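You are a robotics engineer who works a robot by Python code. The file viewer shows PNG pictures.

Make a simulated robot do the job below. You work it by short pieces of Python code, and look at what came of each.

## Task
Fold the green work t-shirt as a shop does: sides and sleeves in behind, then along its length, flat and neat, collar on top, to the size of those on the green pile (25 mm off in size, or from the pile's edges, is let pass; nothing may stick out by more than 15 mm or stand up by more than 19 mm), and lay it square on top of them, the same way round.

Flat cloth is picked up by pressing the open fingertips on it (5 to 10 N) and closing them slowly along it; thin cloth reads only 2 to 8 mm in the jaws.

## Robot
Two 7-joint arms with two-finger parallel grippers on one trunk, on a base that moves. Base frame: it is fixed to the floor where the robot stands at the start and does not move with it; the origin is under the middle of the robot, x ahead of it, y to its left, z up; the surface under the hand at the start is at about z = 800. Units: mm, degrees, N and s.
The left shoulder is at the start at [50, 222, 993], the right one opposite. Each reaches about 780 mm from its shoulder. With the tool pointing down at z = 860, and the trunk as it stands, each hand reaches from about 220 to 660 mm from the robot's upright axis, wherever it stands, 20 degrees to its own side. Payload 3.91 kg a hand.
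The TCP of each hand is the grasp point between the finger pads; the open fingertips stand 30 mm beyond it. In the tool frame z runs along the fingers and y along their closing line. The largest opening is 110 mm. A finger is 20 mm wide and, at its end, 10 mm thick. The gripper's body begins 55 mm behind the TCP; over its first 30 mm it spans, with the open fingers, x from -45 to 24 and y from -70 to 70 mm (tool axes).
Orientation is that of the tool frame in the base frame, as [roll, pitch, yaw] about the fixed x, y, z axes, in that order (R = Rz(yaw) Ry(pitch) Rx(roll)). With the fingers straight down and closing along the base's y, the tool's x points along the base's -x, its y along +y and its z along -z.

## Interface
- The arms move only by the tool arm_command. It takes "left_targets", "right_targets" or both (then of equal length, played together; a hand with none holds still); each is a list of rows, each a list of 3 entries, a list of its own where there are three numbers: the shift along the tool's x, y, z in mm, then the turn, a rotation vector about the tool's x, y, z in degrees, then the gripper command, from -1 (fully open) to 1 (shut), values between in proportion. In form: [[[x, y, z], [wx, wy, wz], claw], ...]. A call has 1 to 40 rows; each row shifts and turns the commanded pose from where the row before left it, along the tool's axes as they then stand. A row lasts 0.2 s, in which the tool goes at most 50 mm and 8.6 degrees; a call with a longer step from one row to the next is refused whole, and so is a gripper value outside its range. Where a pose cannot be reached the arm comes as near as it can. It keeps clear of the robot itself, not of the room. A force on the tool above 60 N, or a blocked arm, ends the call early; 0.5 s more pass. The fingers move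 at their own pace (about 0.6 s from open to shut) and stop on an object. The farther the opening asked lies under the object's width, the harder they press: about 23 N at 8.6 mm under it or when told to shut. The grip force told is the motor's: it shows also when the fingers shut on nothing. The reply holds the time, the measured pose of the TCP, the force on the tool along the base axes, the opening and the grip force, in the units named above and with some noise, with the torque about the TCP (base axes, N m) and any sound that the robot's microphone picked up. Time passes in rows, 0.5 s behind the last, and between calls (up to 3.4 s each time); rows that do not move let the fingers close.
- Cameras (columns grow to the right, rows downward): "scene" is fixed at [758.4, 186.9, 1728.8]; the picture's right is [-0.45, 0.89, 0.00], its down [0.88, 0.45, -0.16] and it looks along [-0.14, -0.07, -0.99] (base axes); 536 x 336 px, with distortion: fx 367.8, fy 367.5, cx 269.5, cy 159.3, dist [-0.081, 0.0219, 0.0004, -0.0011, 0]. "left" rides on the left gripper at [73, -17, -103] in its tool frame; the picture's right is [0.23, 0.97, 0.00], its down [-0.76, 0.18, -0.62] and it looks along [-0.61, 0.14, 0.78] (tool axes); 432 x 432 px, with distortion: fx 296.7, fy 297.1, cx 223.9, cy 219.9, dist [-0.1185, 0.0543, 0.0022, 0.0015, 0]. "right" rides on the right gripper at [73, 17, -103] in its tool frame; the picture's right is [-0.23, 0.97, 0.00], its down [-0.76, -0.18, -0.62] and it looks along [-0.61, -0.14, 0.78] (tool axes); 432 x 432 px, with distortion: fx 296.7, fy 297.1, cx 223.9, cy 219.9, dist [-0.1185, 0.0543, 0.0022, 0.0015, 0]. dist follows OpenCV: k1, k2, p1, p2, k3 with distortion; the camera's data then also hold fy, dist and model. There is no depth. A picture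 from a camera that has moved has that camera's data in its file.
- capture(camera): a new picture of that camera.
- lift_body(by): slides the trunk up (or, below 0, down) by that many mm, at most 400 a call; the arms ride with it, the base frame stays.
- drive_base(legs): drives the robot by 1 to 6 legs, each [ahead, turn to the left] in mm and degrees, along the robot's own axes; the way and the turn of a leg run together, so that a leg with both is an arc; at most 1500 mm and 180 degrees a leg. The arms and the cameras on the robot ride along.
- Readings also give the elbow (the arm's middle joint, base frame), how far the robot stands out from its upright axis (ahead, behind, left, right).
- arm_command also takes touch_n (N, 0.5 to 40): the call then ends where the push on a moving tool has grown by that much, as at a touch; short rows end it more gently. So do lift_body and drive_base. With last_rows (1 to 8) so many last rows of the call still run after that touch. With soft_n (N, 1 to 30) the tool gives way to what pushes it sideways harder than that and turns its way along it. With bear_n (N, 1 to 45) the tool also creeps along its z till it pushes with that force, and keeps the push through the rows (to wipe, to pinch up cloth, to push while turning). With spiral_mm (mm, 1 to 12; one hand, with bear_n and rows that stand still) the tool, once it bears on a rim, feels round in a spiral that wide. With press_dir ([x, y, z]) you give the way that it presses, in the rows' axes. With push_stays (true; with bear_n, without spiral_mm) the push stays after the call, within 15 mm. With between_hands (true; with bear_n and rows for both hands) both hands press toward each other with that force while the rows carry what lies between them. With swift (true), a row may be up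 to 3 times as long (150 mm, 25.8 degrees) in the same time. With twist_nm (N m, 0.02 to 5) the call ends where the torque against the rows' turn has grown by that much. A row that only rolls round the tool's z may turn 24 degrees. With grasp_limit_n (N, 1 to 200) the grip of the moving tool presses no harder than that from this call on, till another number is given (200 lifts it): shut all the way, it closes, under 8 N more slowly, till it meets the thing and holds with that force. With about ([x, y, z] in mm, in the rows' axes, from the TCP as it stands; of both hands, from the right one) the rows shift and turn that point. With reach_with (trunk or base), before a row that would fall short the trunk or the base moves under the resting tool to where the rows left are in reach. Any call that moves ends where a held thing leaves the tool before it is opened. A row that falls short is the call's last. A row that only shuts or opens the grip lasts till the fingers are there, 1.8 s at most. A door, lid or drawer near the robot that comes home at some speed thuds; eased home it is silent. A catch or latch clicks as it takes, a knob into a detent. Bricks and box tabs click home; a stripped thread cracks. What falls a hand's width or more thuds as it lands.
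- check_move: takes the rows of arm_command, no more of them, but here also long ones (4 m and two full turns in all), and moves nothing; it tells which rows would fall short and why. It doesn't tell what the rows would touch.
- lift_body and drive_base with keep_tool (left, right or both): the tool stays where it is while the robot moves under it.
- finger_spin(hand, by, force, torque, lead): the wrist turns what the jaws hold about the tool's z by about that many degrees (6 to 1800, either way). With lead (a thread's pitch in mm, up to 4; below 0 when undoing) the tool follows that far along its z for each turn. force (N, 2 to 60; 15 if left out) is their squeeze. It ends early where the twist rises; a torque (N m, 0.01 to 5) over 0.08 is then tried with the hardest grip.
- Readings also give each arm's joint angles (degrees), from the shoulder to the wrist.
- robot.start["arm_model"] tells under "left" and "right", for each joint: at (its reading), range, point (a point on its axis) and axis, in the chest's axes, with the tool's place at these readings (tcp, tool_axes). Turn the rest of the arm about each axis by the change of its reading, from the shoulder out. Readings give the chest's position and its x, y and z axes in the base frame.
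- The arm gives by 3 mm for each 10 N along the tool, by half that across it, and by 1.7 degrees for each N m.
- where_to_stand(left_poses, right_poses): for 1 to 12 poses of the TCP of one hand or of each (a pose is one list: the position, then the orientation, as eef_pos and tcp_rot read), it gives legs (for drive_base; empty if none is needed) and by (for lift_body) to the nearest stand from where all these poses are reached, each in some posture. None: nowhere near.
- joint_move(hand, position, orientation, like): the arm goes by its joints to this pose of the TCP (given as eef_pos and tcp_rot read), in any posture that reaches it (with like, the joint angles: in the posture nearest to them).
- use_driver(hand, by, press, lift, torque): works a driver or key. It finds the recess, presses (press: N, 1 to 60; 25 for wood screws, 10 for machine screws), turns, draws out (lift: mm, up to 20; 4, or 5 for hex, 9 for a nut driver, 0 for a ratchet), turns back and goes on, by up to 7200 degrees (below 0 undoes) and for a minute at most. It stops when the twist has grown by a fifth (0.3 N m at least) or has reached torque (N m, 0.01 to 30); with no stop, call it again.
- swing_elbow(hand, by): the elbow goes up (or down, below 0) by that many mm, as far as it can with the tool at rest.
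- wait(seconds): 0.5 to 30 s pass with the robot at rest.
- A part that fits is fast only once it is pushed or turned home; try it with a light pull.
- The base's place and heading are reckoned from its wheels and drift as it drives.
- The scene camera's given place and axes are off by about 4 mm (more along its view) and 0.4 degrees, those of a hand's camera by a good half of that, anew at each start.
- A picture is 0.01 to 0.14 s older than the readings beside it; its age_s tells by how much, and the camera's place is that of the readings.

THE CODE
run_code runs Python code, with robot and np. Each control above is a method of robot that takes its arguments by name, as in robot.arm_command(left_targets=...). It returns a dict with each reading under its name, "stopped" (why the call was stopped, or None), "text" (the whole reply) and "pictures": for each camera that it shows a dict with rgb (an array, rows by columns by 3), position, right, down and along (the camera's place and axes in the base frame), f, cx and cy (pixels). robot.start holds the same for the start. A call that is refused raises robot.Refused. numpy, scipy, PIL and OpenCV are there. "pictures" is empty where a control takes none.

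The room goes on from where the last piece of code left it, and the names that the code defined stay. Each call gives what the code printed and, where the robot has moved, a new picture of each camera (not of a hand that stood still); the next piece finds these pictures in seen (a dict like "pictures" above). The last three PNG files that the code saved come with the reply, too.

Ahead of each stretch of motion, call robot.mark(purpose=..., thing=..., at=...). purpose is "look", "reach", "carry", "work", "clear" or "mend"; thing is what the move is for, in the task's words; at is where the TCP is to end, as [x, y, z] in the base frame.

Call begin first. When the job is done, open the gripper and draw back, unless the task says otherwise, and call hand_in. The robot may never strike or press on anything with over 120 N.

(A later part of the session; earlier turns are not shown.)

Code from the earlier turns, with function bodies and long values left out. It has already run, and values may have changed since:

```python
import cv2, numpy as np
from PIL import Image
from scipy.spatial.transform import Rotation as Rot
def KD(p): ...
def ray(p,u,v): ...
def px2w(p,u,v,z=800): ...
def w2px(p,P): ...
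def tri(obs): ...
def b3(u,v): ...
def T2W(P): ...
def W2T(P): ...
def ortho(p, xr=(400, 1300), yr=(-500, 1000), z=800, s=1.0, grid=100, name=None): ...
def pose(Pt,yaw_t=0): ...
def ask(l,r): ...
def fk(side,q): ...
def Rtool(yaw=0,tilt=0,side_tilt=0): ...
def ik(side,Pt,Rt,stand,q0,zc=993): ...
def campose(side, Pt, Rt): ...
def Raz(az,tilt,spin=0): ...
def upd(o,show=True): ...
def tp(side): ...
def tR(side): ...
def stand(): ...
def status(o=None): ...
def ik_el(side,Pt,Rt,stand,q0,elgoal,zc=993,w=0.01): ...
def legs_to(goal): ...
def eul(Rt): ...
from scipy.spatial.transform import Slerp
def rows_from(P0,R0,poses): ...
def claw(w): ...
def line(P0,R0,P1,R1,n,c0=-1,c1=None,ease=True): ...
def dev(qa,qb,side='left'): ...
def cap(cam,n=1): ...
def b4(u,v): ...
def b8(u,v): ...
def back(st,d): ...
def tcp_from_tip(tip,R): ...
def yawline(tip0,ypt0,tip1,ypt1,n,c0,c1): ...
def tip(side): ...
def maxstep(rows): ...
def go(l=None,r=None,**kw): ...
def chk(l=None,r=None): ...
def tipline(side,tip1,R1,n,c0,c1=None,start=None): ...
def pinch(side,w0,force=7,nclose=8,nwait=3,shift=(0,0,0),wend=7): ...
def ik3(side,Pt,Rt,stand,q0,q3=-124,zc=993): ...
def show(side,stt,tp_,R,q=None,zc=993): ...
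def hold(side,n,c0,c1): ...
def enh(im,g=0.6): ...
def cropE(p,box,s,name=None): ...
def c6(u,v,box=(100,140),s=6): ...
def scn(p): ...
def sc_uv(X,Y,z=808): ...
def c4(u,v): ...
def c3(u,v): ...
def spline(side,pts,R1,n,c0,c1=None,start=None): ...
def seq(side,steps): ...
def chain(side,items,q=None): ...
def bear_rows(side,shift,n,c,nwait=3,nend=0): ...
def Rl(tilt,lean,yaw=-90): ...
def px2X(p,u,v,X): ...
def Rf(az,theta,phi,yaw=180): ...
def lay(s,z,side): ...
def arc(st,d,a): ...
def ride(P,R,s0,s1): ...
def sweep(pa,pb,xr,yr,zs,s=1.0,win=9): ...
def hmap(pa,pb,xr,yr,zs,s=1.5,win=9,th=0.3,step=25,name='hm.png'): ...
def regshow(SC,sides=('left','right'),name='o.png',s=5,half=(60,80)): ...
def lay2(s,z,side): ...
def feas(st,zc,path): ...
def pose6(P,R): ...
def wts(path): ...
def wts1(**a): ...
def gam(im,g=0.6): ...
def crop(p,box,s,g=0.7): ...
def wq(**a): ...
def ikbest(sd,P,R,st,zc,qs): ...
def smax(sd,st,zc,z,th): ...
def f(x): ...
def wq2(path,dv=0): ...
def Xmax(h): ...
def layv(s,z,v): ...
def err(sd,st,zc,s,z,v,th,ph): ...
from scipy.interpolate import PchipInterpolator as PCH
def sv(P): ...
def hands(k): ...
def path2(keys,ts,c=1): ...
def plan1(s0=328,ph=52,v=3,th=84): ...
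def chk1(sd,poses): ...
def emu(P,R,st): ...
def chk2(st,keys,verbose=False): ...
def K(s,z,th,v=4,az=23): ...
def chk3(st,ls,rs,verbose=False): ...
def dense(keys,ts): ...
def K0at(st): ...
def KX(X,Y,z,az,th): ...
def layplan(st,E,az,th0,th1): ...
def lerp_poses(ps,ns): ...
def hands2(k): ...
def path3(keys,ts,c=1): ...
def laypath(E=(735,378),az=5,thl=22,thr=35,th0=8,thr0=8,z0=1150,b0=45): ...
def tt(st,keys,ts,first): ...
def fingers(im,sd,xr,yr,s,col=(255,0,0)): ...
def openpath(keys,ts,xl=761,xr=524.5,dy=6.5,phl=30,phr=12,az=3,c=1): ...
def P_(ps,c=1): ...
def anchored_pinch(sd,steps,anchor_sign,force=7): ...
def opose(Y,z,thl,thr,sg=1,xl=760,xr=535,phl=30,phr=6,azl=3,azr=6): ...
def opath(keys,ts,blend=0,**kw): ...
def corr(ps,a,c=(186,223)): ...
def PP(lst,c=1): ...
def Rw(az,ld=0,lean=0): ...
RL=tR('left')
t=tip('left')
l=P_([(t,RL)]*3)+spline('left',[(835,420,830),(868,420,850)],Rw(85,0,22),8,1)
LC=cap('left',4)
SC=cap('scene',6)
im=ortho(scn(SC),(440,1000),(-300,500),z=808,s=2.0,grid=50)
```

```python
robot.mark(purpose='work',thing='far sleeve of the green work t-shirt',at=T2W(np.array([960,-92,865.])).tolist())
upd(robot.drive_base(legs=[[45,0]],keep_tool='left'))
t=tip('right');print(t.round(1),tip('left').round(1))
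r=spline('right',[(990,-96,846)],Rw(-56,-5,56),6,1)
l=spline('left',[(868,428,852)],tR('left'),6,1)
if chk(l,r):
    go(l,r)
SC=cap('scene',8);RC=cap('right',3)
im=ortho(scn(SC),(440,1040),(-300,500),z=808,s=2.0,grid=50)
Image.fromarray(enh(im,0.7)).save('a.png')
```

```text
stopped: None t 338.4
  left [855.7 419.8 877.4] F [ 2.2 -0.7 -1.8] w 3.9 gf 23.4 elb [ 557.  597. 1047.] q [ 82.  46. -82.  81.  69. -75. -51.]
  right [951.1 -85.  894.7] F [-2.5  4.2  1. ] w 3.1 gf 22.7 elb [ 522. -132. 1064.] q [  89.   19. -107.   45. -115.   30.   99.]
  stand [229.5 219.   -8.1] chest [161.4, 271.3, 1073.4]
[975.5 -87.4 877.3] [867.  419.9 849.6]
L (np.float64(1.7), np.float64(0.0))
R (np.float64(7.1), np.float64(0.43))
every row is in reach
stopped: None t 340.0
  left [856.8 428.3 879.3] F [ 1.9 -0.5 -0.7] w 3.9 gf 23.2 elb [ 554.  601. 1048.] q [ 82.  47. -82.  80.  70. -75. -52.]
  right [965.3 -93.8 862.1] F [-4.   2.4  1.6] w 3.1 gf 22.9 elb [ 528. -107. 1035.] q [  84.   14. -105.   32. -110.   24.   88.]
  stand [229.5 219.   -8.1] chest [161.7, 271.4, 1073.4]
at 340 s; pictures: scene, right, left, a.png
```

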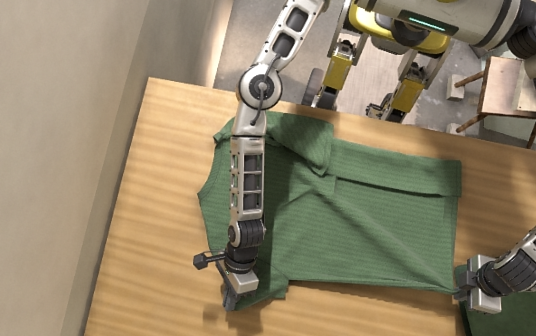

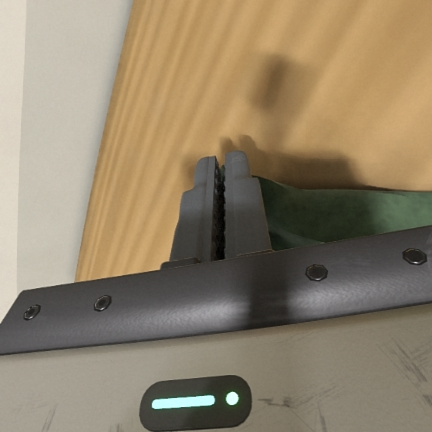

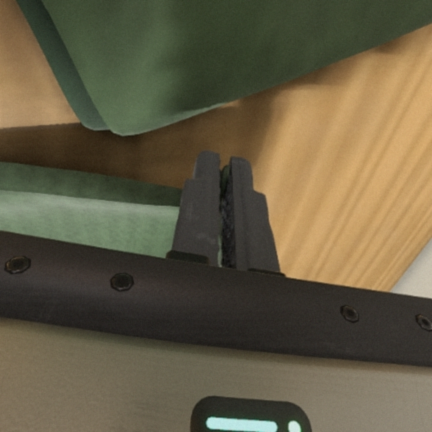

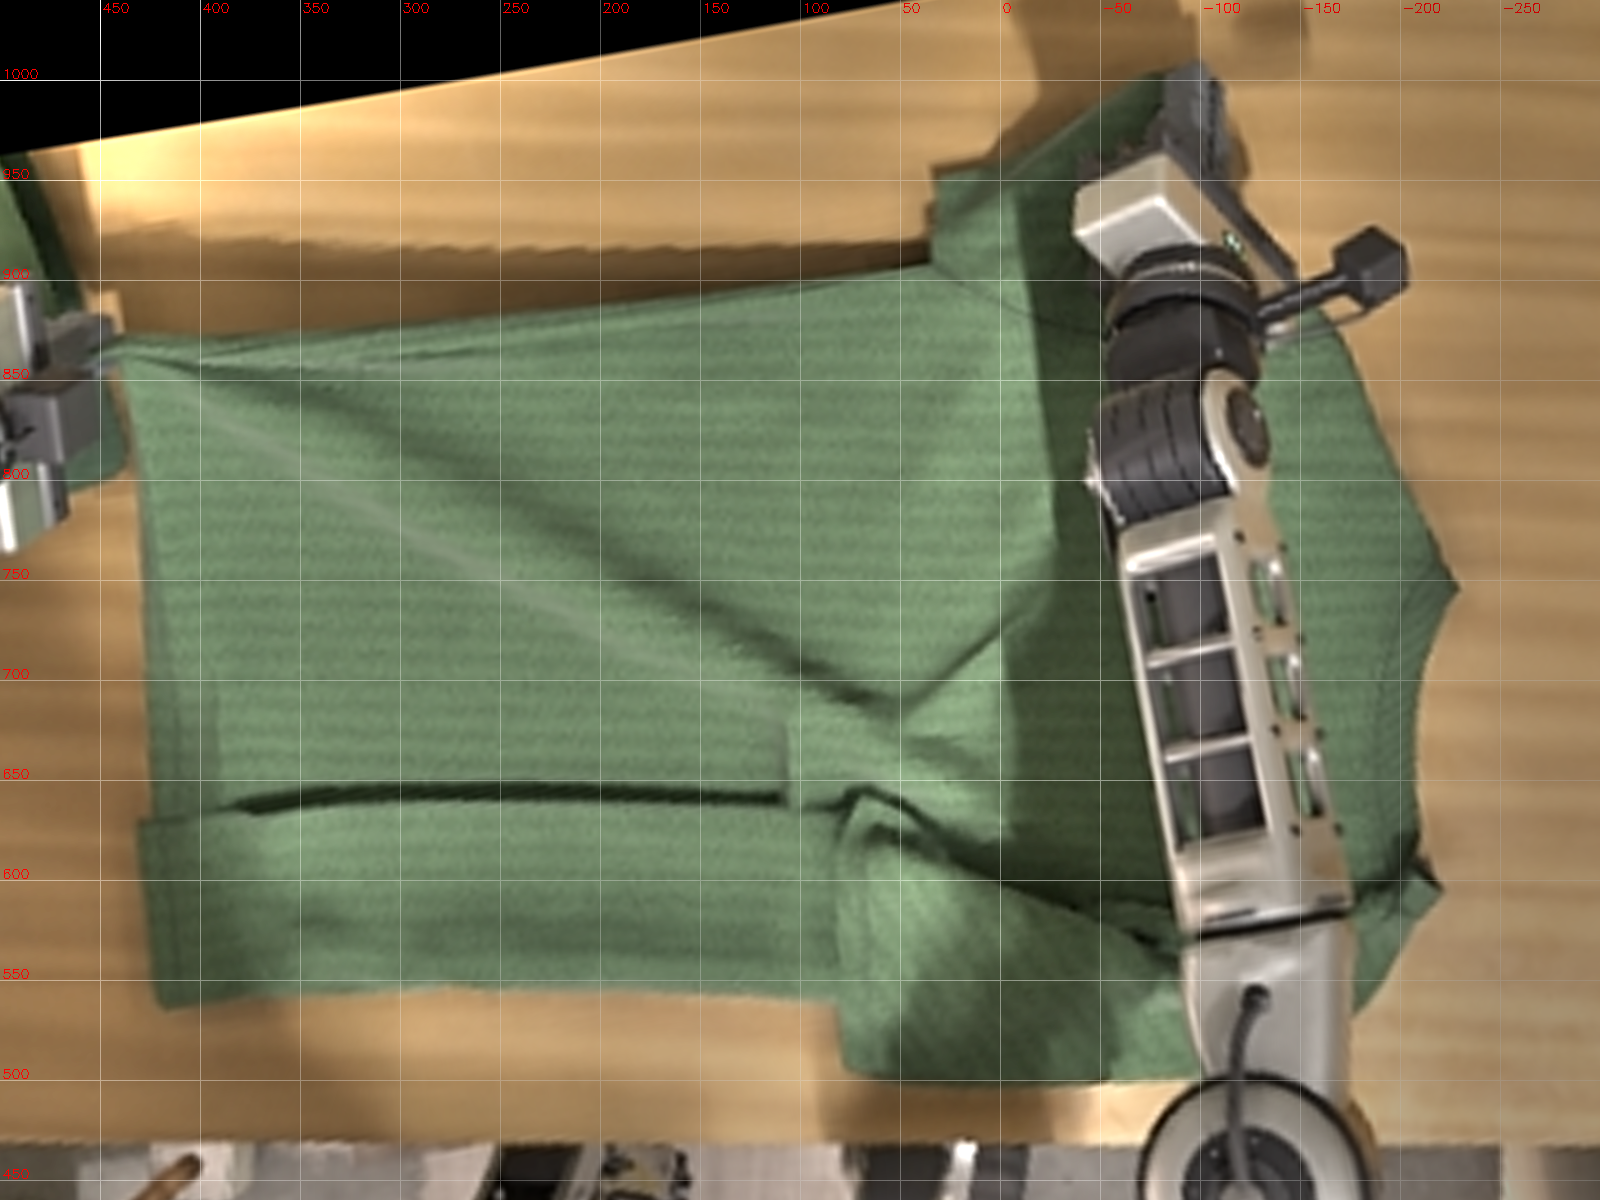

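```python
tl=tip('left');tr=tip('right');RL0=tR('left');RR0=tR('right')
ts=[0,4,9,14,20,26]
kr=PCH(ts,np.array([tr,(950,-95,878),(875,-94,876),(800,-94,868),(720,-94,857),(640,-94,838)]))
kl=PCH(ts,np.array([tl,(867,428,852),(863,428,854),(850,427,858),(815,426,858),(762,426,840)]))
sr=Slerp([0,26],Rot.from_matrix([RR0,Rw(-115,0,4)]));sl=Slerp([0,26],Rot.from_matrix([RL0,Rf(90,0,0)]))
r=P_([(kr(i),sr(i).as_matrix()) for i in range(1,27)]);l=P_([(kl(i),sl(i).as_matrix()) for i in range(1,27)])
if chk(l,r):
    robot.mark(purpose='work',thing='far side and sleeve of the green work t-shirt',at=T2W(r[-1][0]).tolist())
    go(l,r)
    SC=cap('scene',8);LC=cap('left',3);RC=cap('right',3)
    Image.fromarray(np.hstack([gam(LC['rgb'],.7),gam(RC['rgb'],.7)])).resize((1728,864),Image.LANCZOS).save('b.png')
    im=ortho(scn(SC),(440,900),(-300,500),z=808,s=2.0,grid=50)
    Image.fromarray(enh(im,0.7)).save('a.png')
```

```text
L (np.float64(10.7), np.float64(0.87))
R (np.float64(15.2), np.float64(2.97))
every row is in reach
stopped: None t 345.8
  left [762.3 426.3 870.3] F [ 3.  -0.9  0.7] w 3.9 gf 22.7 elb [ 544.  615. 1049.] q [ 82.  51. -81.  88.  85. -93. -45.]
  right [637.8 -94.1 869.1] F [-0.4  1.7 -1. ] w 3.1 gf 22.9 elb [ 399. -268. 1098.] q [  99.   55. -104.  106.  -89.   79.  157.]
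  stand [229.5 219.   -8.1] chest [161.7, 271.3, 1073.4]
at 346 s; pictures: scene, right, left, b.png, a.png
```

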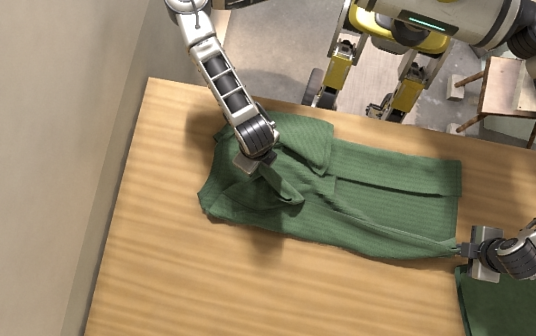

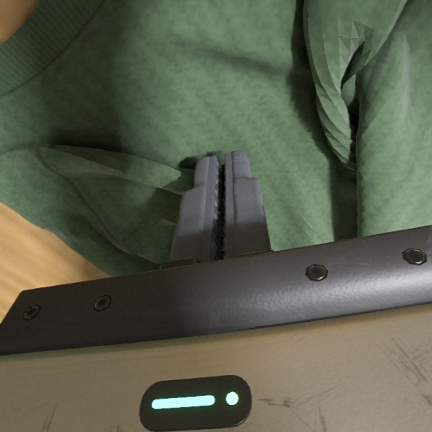

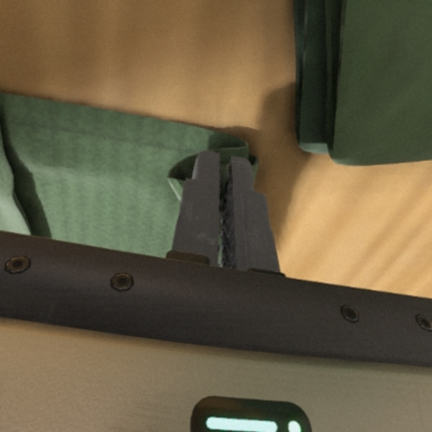

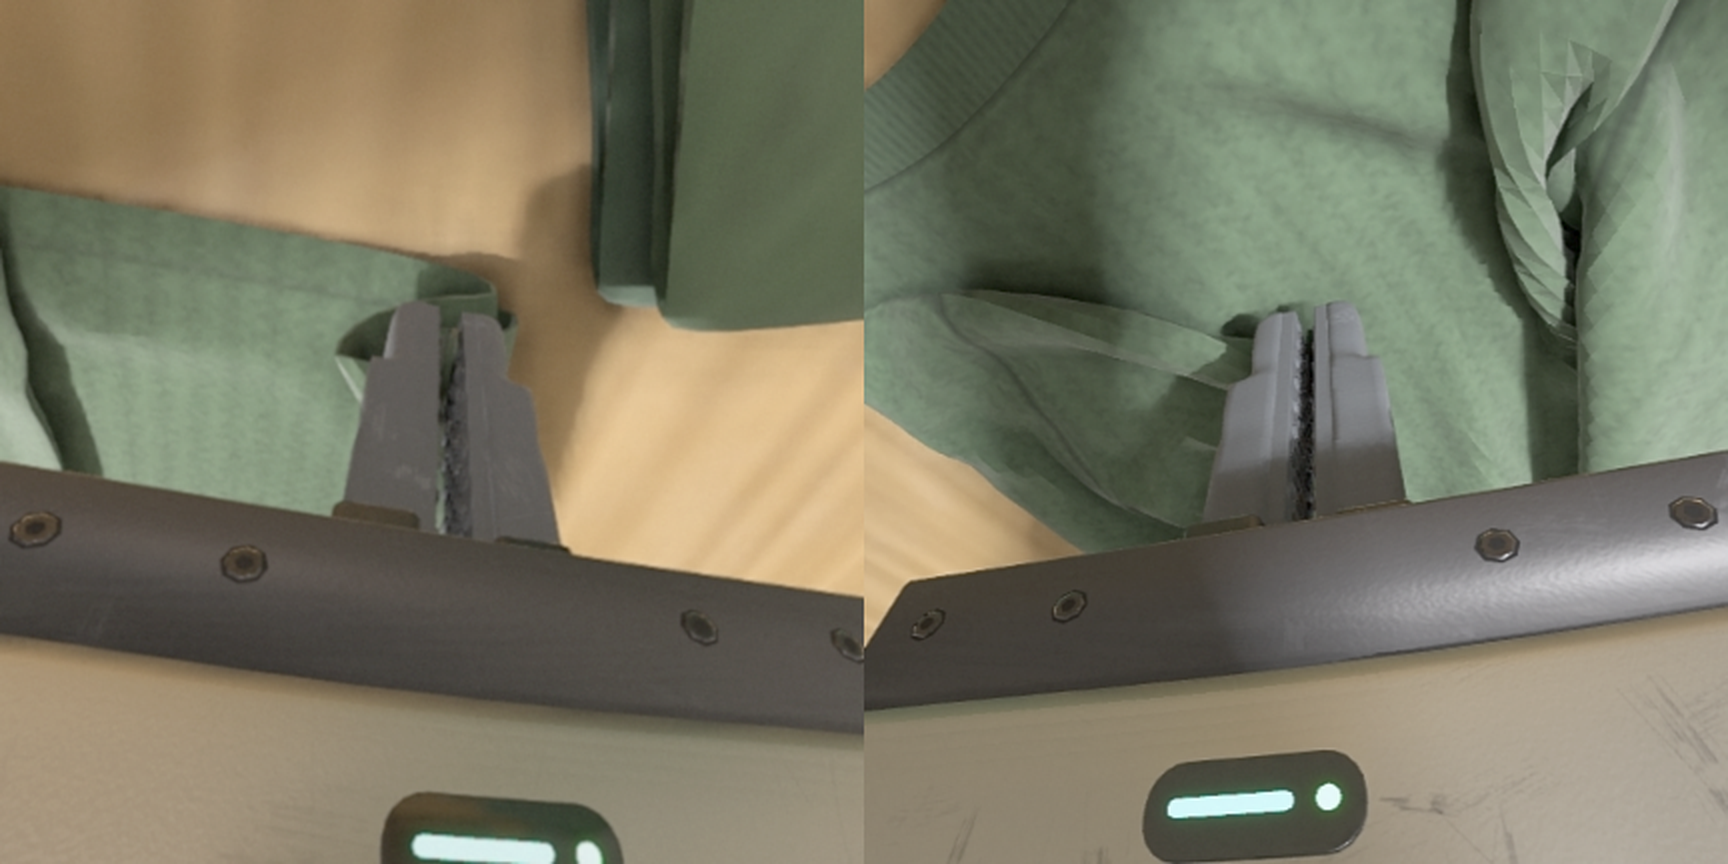

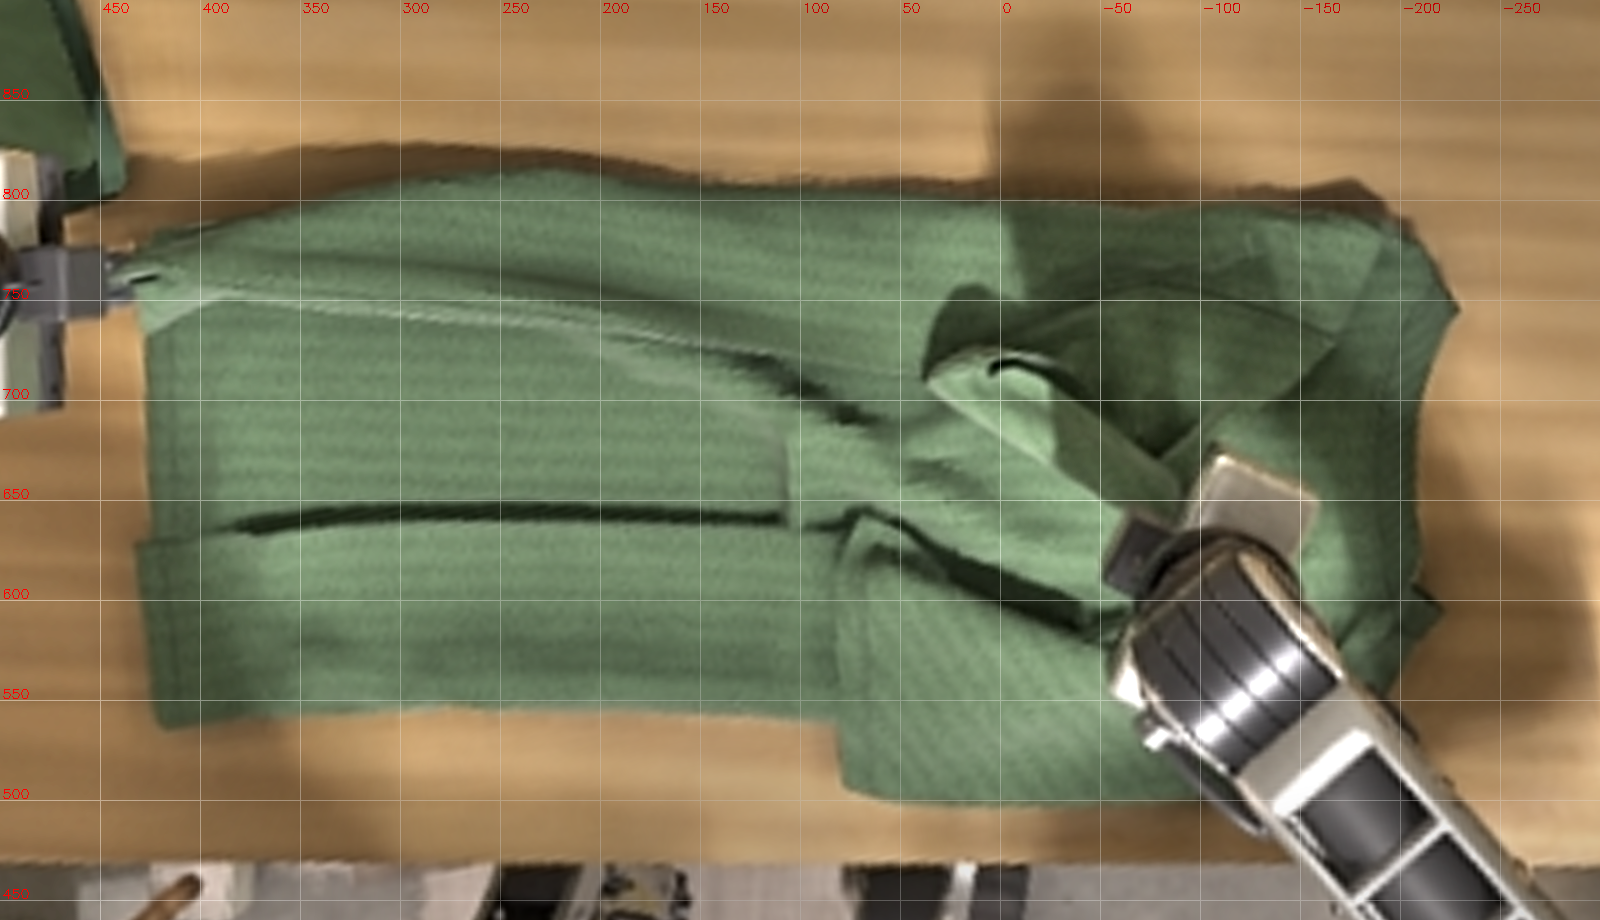

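```python
RR=Rf(-122,0,0);RL=Rf(92,0,0)
e=np.array([-0.85,0.53,0])
p=np.array([616,-88,806.5])
r=seq('right',[((622,-89,820),RR,3,0),(p,RR,4,0),(p+e*16,RR,5,36),(p+e*20+[0,0,14],RR,2,40),(p+e*15+[10,15,60],Rf(-108,0,0),3,40)])
l=seq('left',[((728,428,828),RL,3,0),((700,429,810),RL,4,0),((692,429,809),RL,5,30),((690,429,825),RL,2,34),((690,425,870),RL,3,34)])
if chk(l,r):
    robot.mark(purpose='work',thing='far side and sleeve of the green work t-shirt',at=T2W(tcp_from_tip(p,RR)).tolist())
    go(l,r)
    SC=cap('scene',8);LC=cap('left',3);RC=cap('right',3)
    Image.fromarray(np.hstack([gam(LC['rgb'],.7),gam(RC['rgb'],.7)])).resize((1728,864),Image.LANCZOS).save('b.png')
    im=ortho(scn(SC),(440,900),(-300,500),z=808,s=2.0,grid=50)
    Image.fromarray(enh(im,0.7)).save('a.png')
```

```text
L (np.float64(15.1), np.float64(0.64))
R (np.float64(16.6), np.float64(4.67))
every row is in reach
stopped: None t 349.9
  left [689.6 425.2 900.4] F [ 1.   0.3 -1.4] w 33.9 gf 0.1 elb [ 511.  649. 1057.] q [ 82.  60. -77. 108.  88. -97. -33.]
  right [612.6 -64.9 897.1] F [0.3 1.3 1.1] w 40.2 gf 0.0 elb [ 403. -264. 1110.] q [ 102.   53. -102.  111.  -85.   85.  156.]
  stand [229.5 219.   -8.1] chest [161.6, 271.3, 1074.6]
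at 350 s; pictures: scene, right, left, b.png, a.png
```

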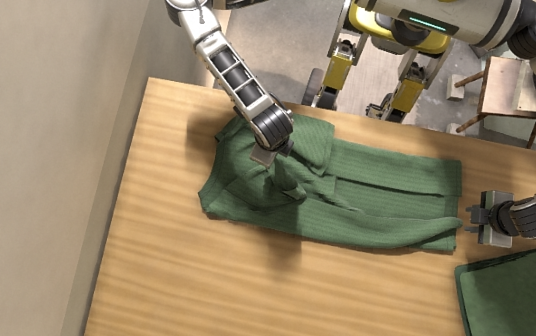

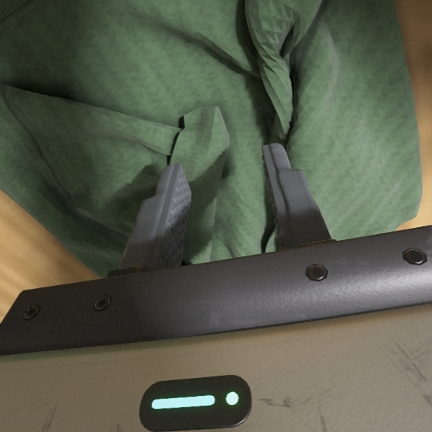

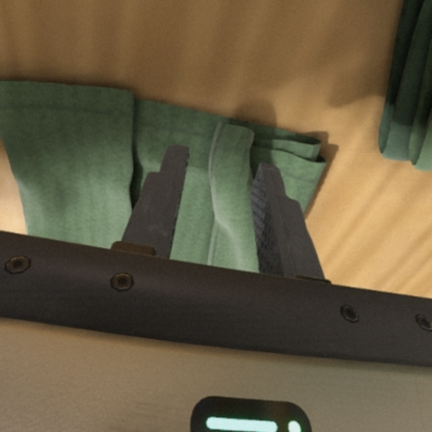

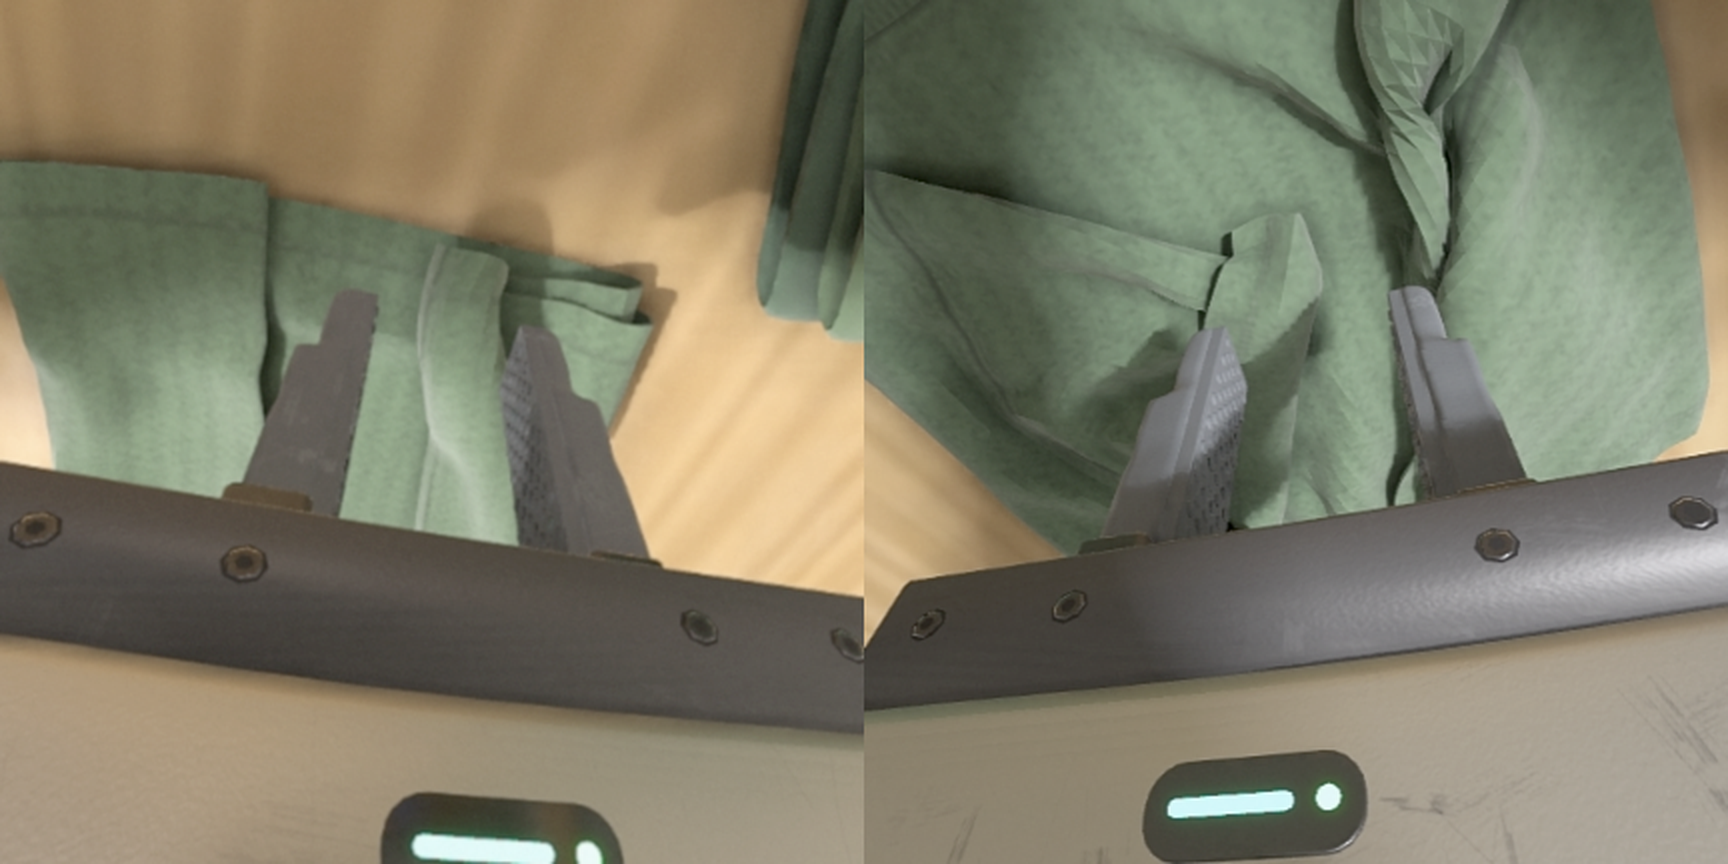

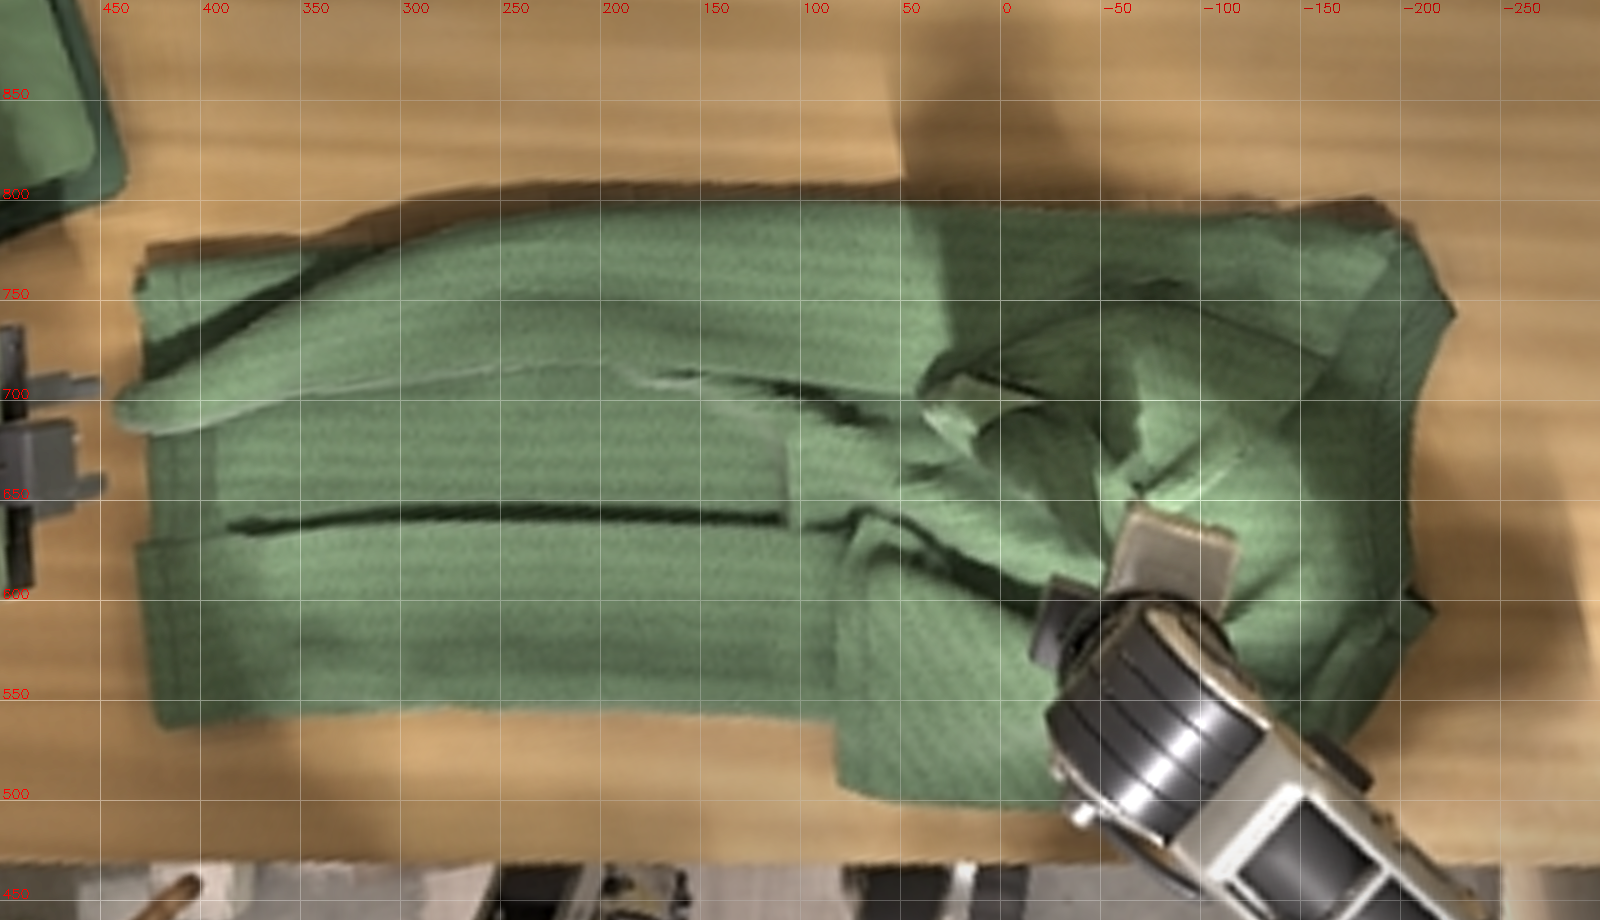

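```python
SC=cap('scene',12);RC=cap('right',6);LC=cap('left',6)
a=enh(ortho(scn(SC),(480,810),(-230,110),z=810,s=2.4,grid=50),.6)
b=enh(ortho(RC,(480,810),(-230,110),z=810,s=2.4,grid=50),.7)
Image.fromarray(np.hstack([a,b])).save('a.png')
a=enh(ortho(scn(SC),(600,820),(300,480),z=810,s=4,grid=20),.7)
b=enh(ortho(LC,(600,820),(300,480),z=810,s=4,grid=20),.8)
Image.fromarray(np.hstack([a,b])).save('b.png')
print(W2T(RC['position']),W2T(LC['position']))
```

```text
[ 572.43512833 -128.29857306  999.8       ] [ 670.04657809  496.58033911 1004.8       ]
at 350 s; pictures: a.png, b.png
```

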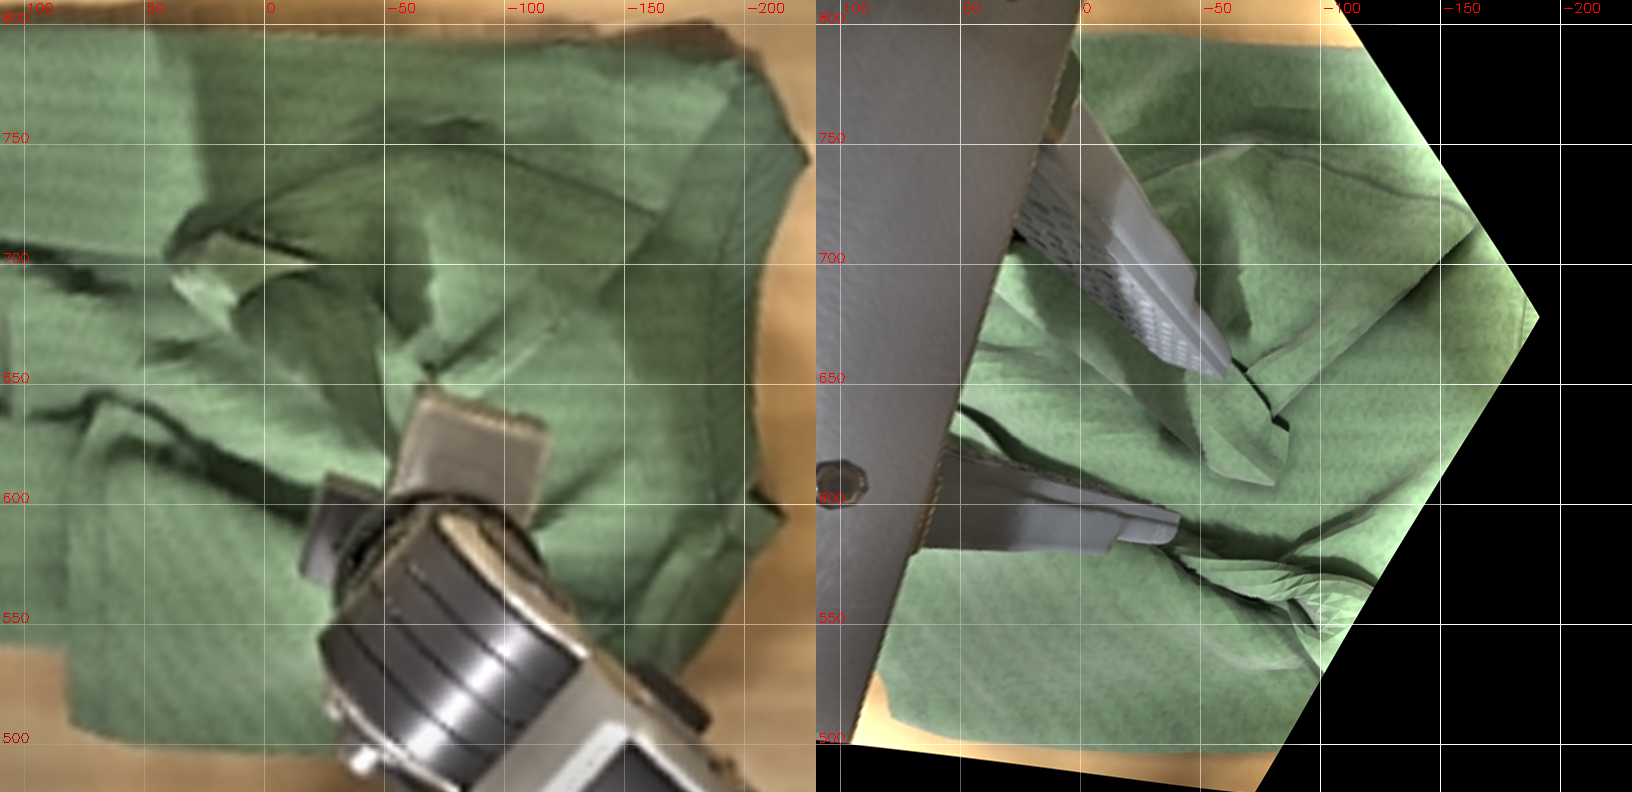

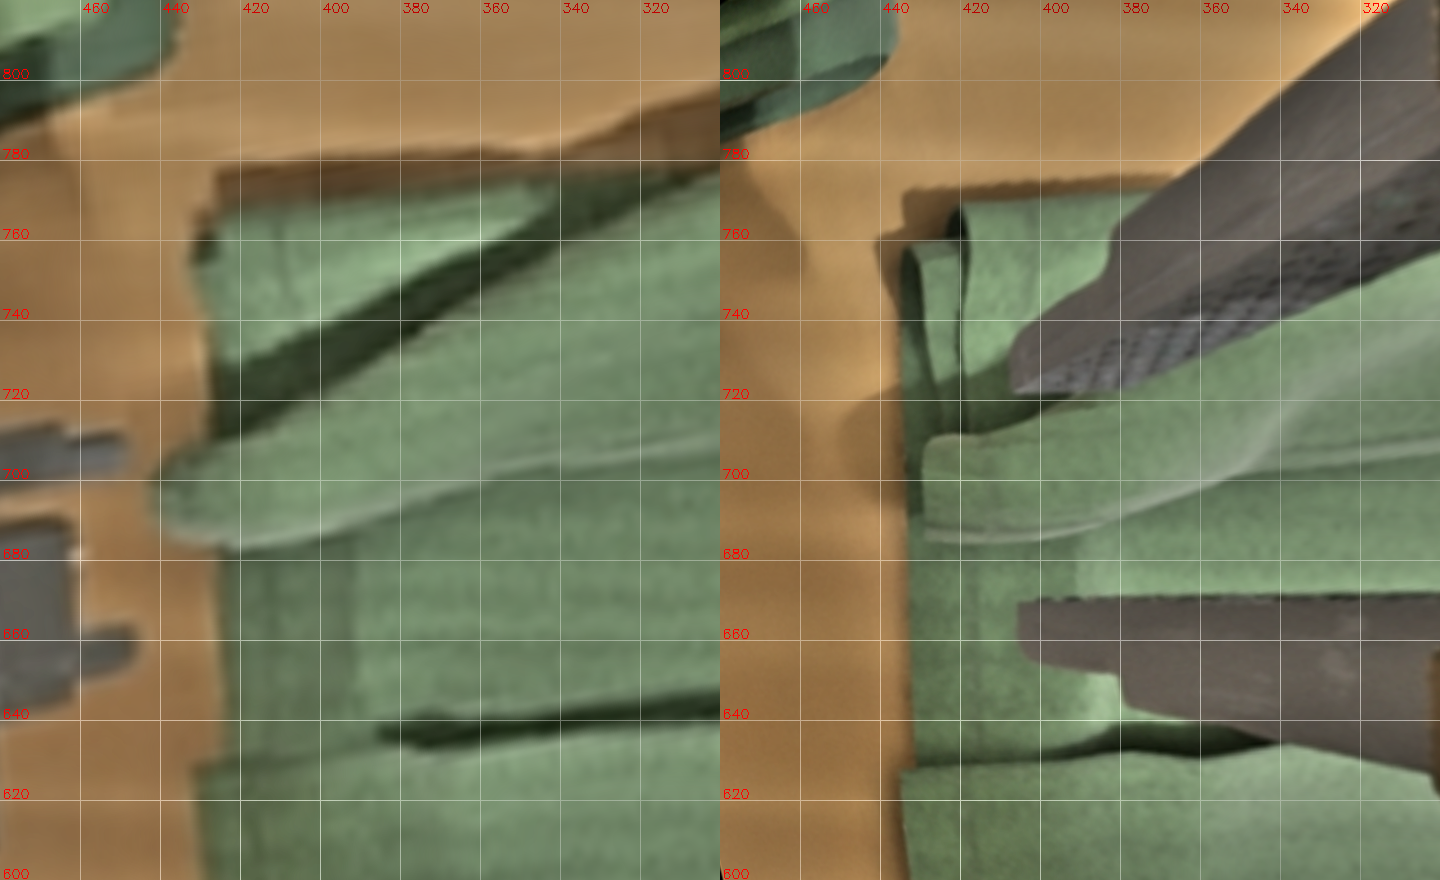

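```python
RS=Rf(-39,0,0);e=np.array([-0.78,0.62,0]);c0=np.array([712,-50,808.5])
r=spline('right',[(670,-62,858),(712,-52,830)],RS,9,claw(40),claw(56))
st=np.array([712,-52,830.])
r+=tipline('right',c0,RS,3,claw(56),start=(st,RS))
r+=P_([(c0+e*d,RS) for d in np.linspace(10,100,10)],claw(56))
r+=P_([(c0+e*104+[0,0,10],RS),(c0+e*108+[0,0,30],Rf(-35,0,0)),(c0+e*118+[0,0,55],Rf(-29,0,0))],claw(56))
RL=Rf(90,0,0)
l=seq('left',[((695,432,845),RL,10,42),((698,433,818),RL,15,42)])
if chk(l,r):
    robot.mark(purpose='work',thing='far cuff and far hem corner of the green work t-shirt',at=T2W(r[-4][0]).tolist())
    go(l,r)
    o=upd(robot.arm_command(left_targets=[[[0,0,0],[0,0,0],1]]*3))
    SC=cap('scene',8);LC=cap('left',3);RC=cap('right',3)
    Image.fromarray(np.hstack([gam(LC['rgb'],.7),gam(RC['rgb'],.7)])).resize((1728,864),Image.LANCZOS).save('b.png')
    im=ortho(scn(SC),(440,900),(-300,500),z=808,s=2.0,grid=50)
    Image.fromarray(enh(im,0.7)).save('a.png')
```

```text
L (np.float64(2.7), np.float64(0.16))
R (np.float64(26.9), np.float64(9.15))
every row is in reach
Traceback (most recent call last):
  File "code157", line 11, in <module>
    go(l,r)
    ~~^^^^^
  File "code24", line 6, in go
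    return upd(robot.arm_command(**a,**kw))
               ~~~~~~~~~~~~~~~~~^^^^^^^^^^
Refused: row 4 steps farther than a row can; nothing moved
at 350 s; pictures: scene
```

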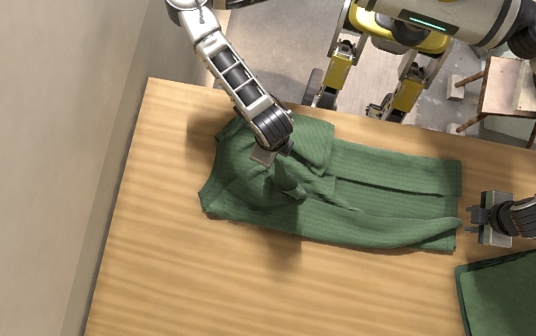

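```python
r=spline('right',[(670,-62,858),(712,-52,830)],RS,10,claw(40),claw(56))
r+=tipline('right',c0,RS,3,claw(56),start=(st,RS))
r+=P_([(c0+e*d,RS) for d in np.linspace(10,100,10)],claw(56))
r+=P_([(c0+e*104+[0,0,10],RS),(c0+e*108+[0,0,30],Rf(-35,0,0)),(c0+e*118+[0,0,55],Rf(-29,0,0))],claw(56))
l=seq('left',[((695,432,845),RL,11,42),((698,433,818),RL,15,42)])
def look(xr=(440,900),yr=(-300,500),g=0.7):
    global SC,LC,RC
    SC=cap('scene',8);LC=cap('left',3);RC=cap('right',3)
    Image.fromarray(np.hstack([gam(LC['rgb'],.7),gam(RC['rgb'],.7)])).resize((1728,864),Image.LANCZOS).save('b.png')
    im=ortho(scn(SC),xr,yr,z=808,s=min(2.0,1600/(yr[1]-yr[0])),grid=50)
    Image.fromarray(enh(im,g)).save('a.png')
if chk(l,r):
    go(l,r)
    o=upd(robot.arm_command(left_targets=[[[0,0,0],[0,0,0],1]]*3))
    look()
```

```text
L (np.float64(2.4), np.float64(0.15))
R (np.float64(26.9), np.float64(8.2))
every row is in reach
stopped: None t 355.6
  left [698.  433.2 847.4] F [ 2.5 -0.1  1.6] w 43.3 gf 0.1 elb [ 509.  651. 1043.] q [ 79.  60. -82. 105.  84. -89. -37.]
  right [620.2  23.1 893.5] F [-0.9  0.1  1.9] w 56.2 gf 0.1 elb [ 462. -217. 1109.] q [ 99.  39. -99. 109. -84.  84.  90.]
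  stand [229.5 219.   -8.1] chest [161.8, 271.3, 1072.7]
stopped: None t 356.5
  left [697.8 433.1 847.4] F [ 2.3 -0.   1.6] w 3.5 gf 22.9 elb [ 509.  651. 1043.] q [ 79.  60. -82. 105.  84. -90. -37.]
  right [620.4  23.  892.8] F [-0.7 -0.2  1.6] w 56.2 gf 0.0 elb [ 462. -216. 1109.] q [ 99.  39. -99. 109. -84.  84.  90.]
  stand [229.5 219.   -8.1] chest [161.7, 271.3, 1072.7]
at 357 s; pictures: scene, right, left, b.png, a.png
```

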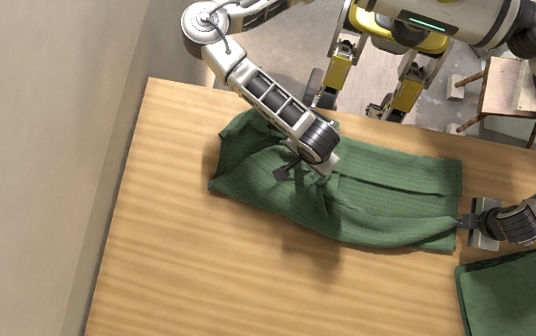

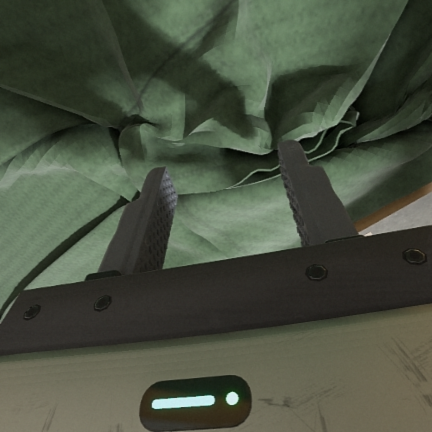

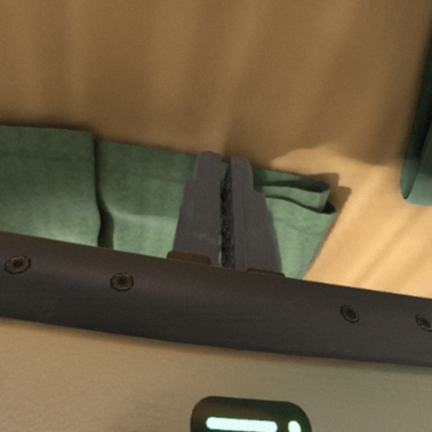

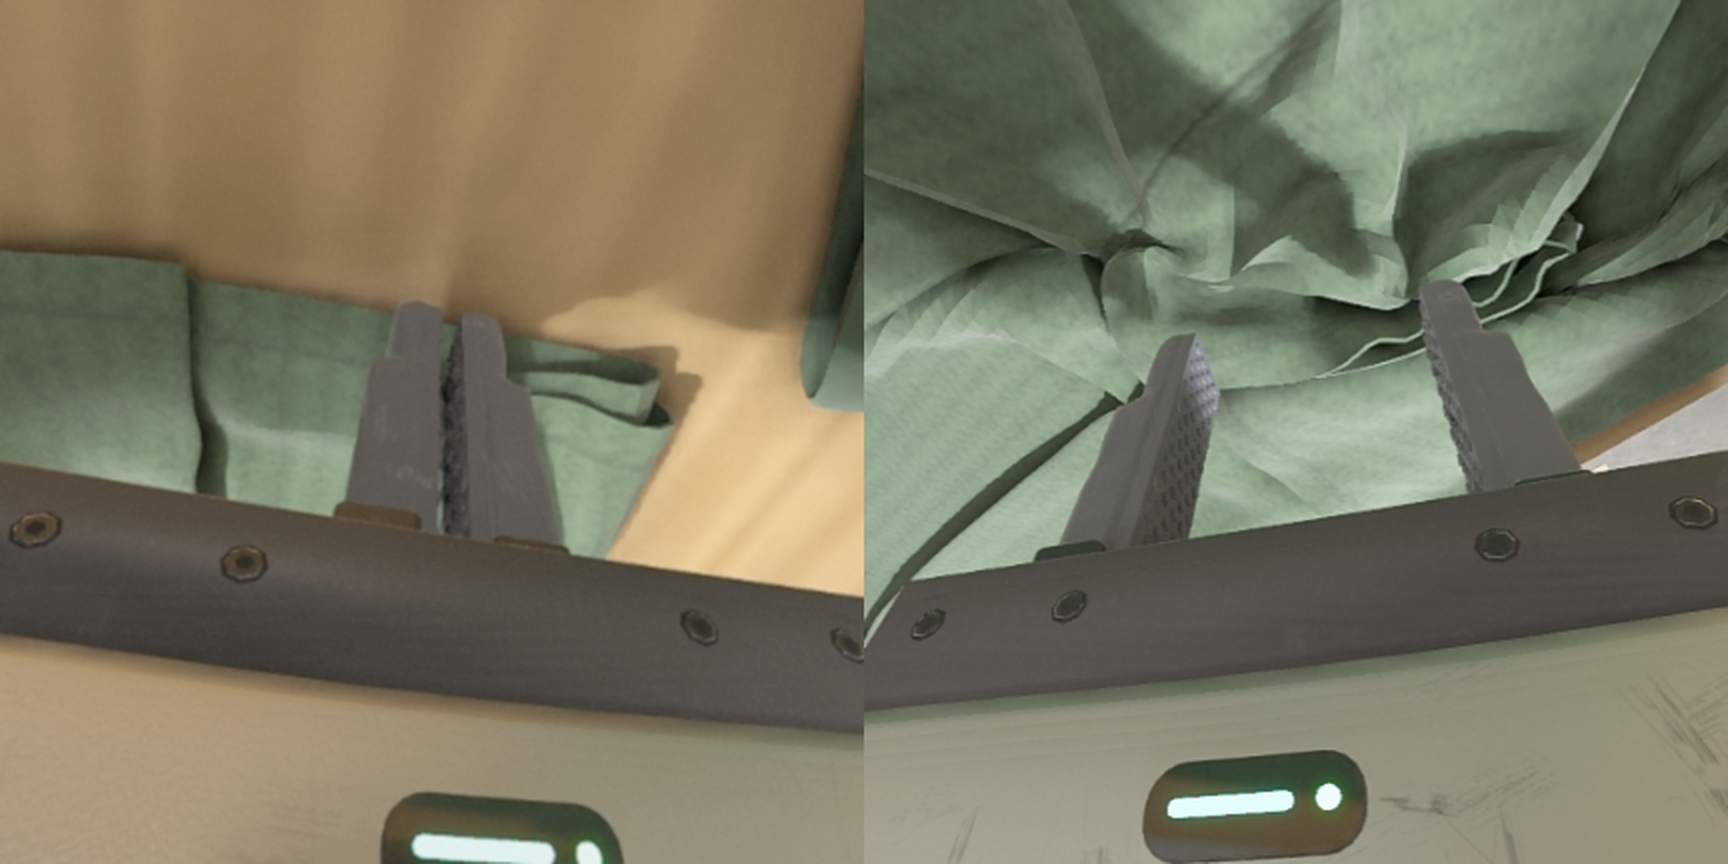

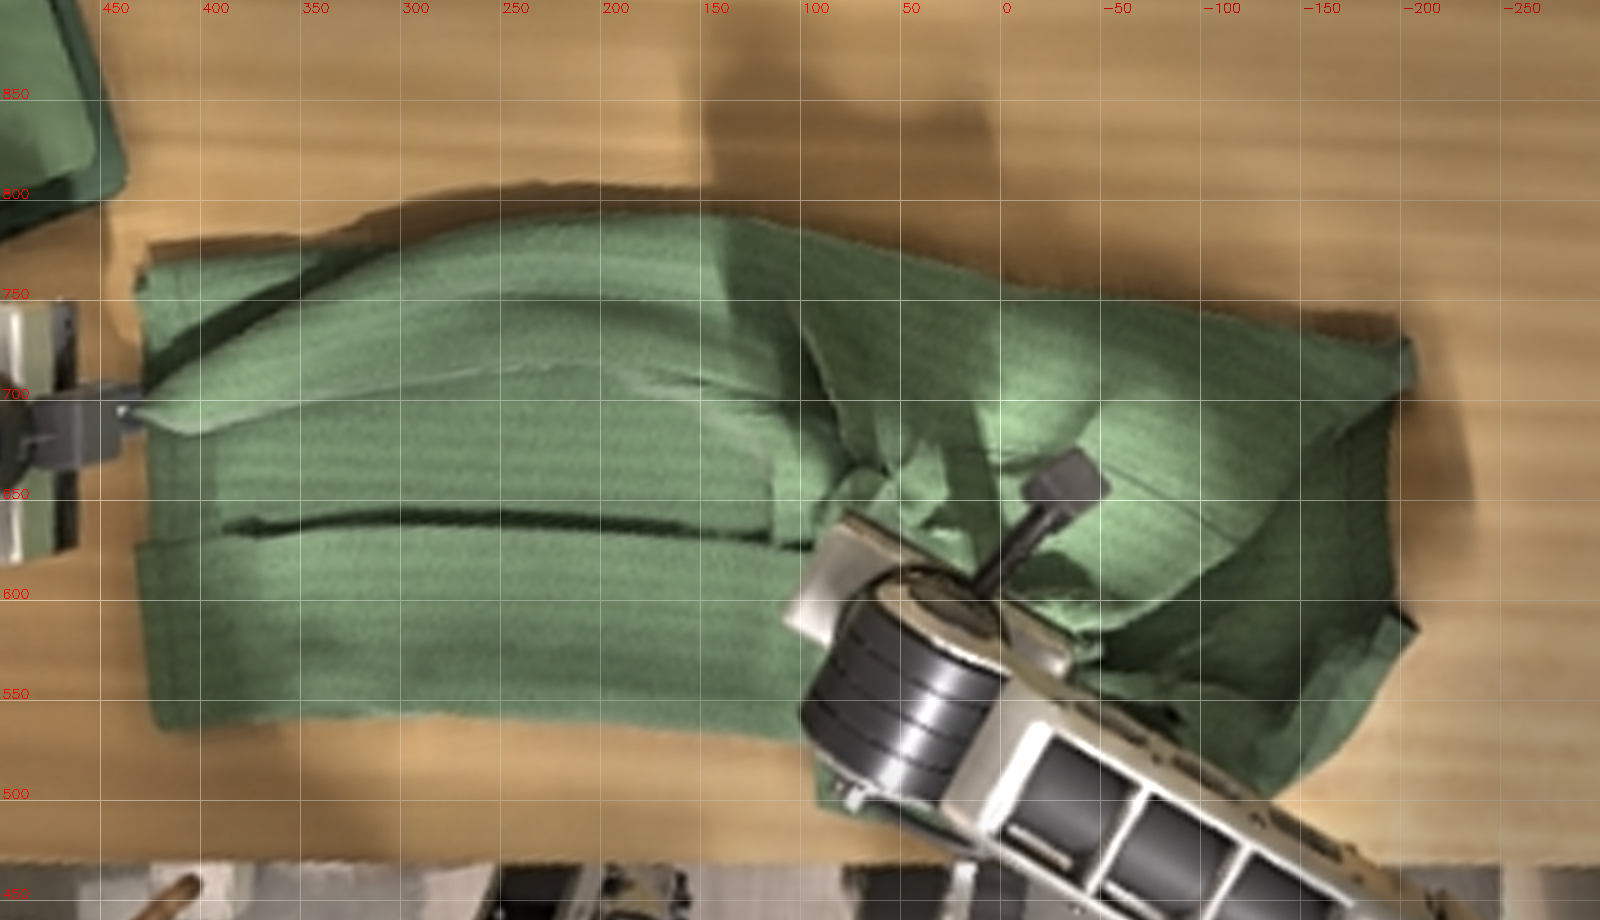

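```python
SC=cap('scene',12);RC=cap('right',8)
a=enh(ortho(scn(SC),(490,740),(-130,130),z=815,s=3.1,grid=50),.6)
b=enh(ortho(RC,(490,740),(-130,130),z=815,s=3.1,grid=50),.7)
Image.fromarray(np.hstack([a,b])).save('a.png')
Image.fromarray(enh(RC['rgb'][20:240,170:432],.55)).resize((1572,1320),Image.LANCZOS).save('c.png');print(W2T(RC['position']))
```

```text
[675.04085558 -27.10670216 995.5       ]
at 357 s; pictures: a.png, c.png
```

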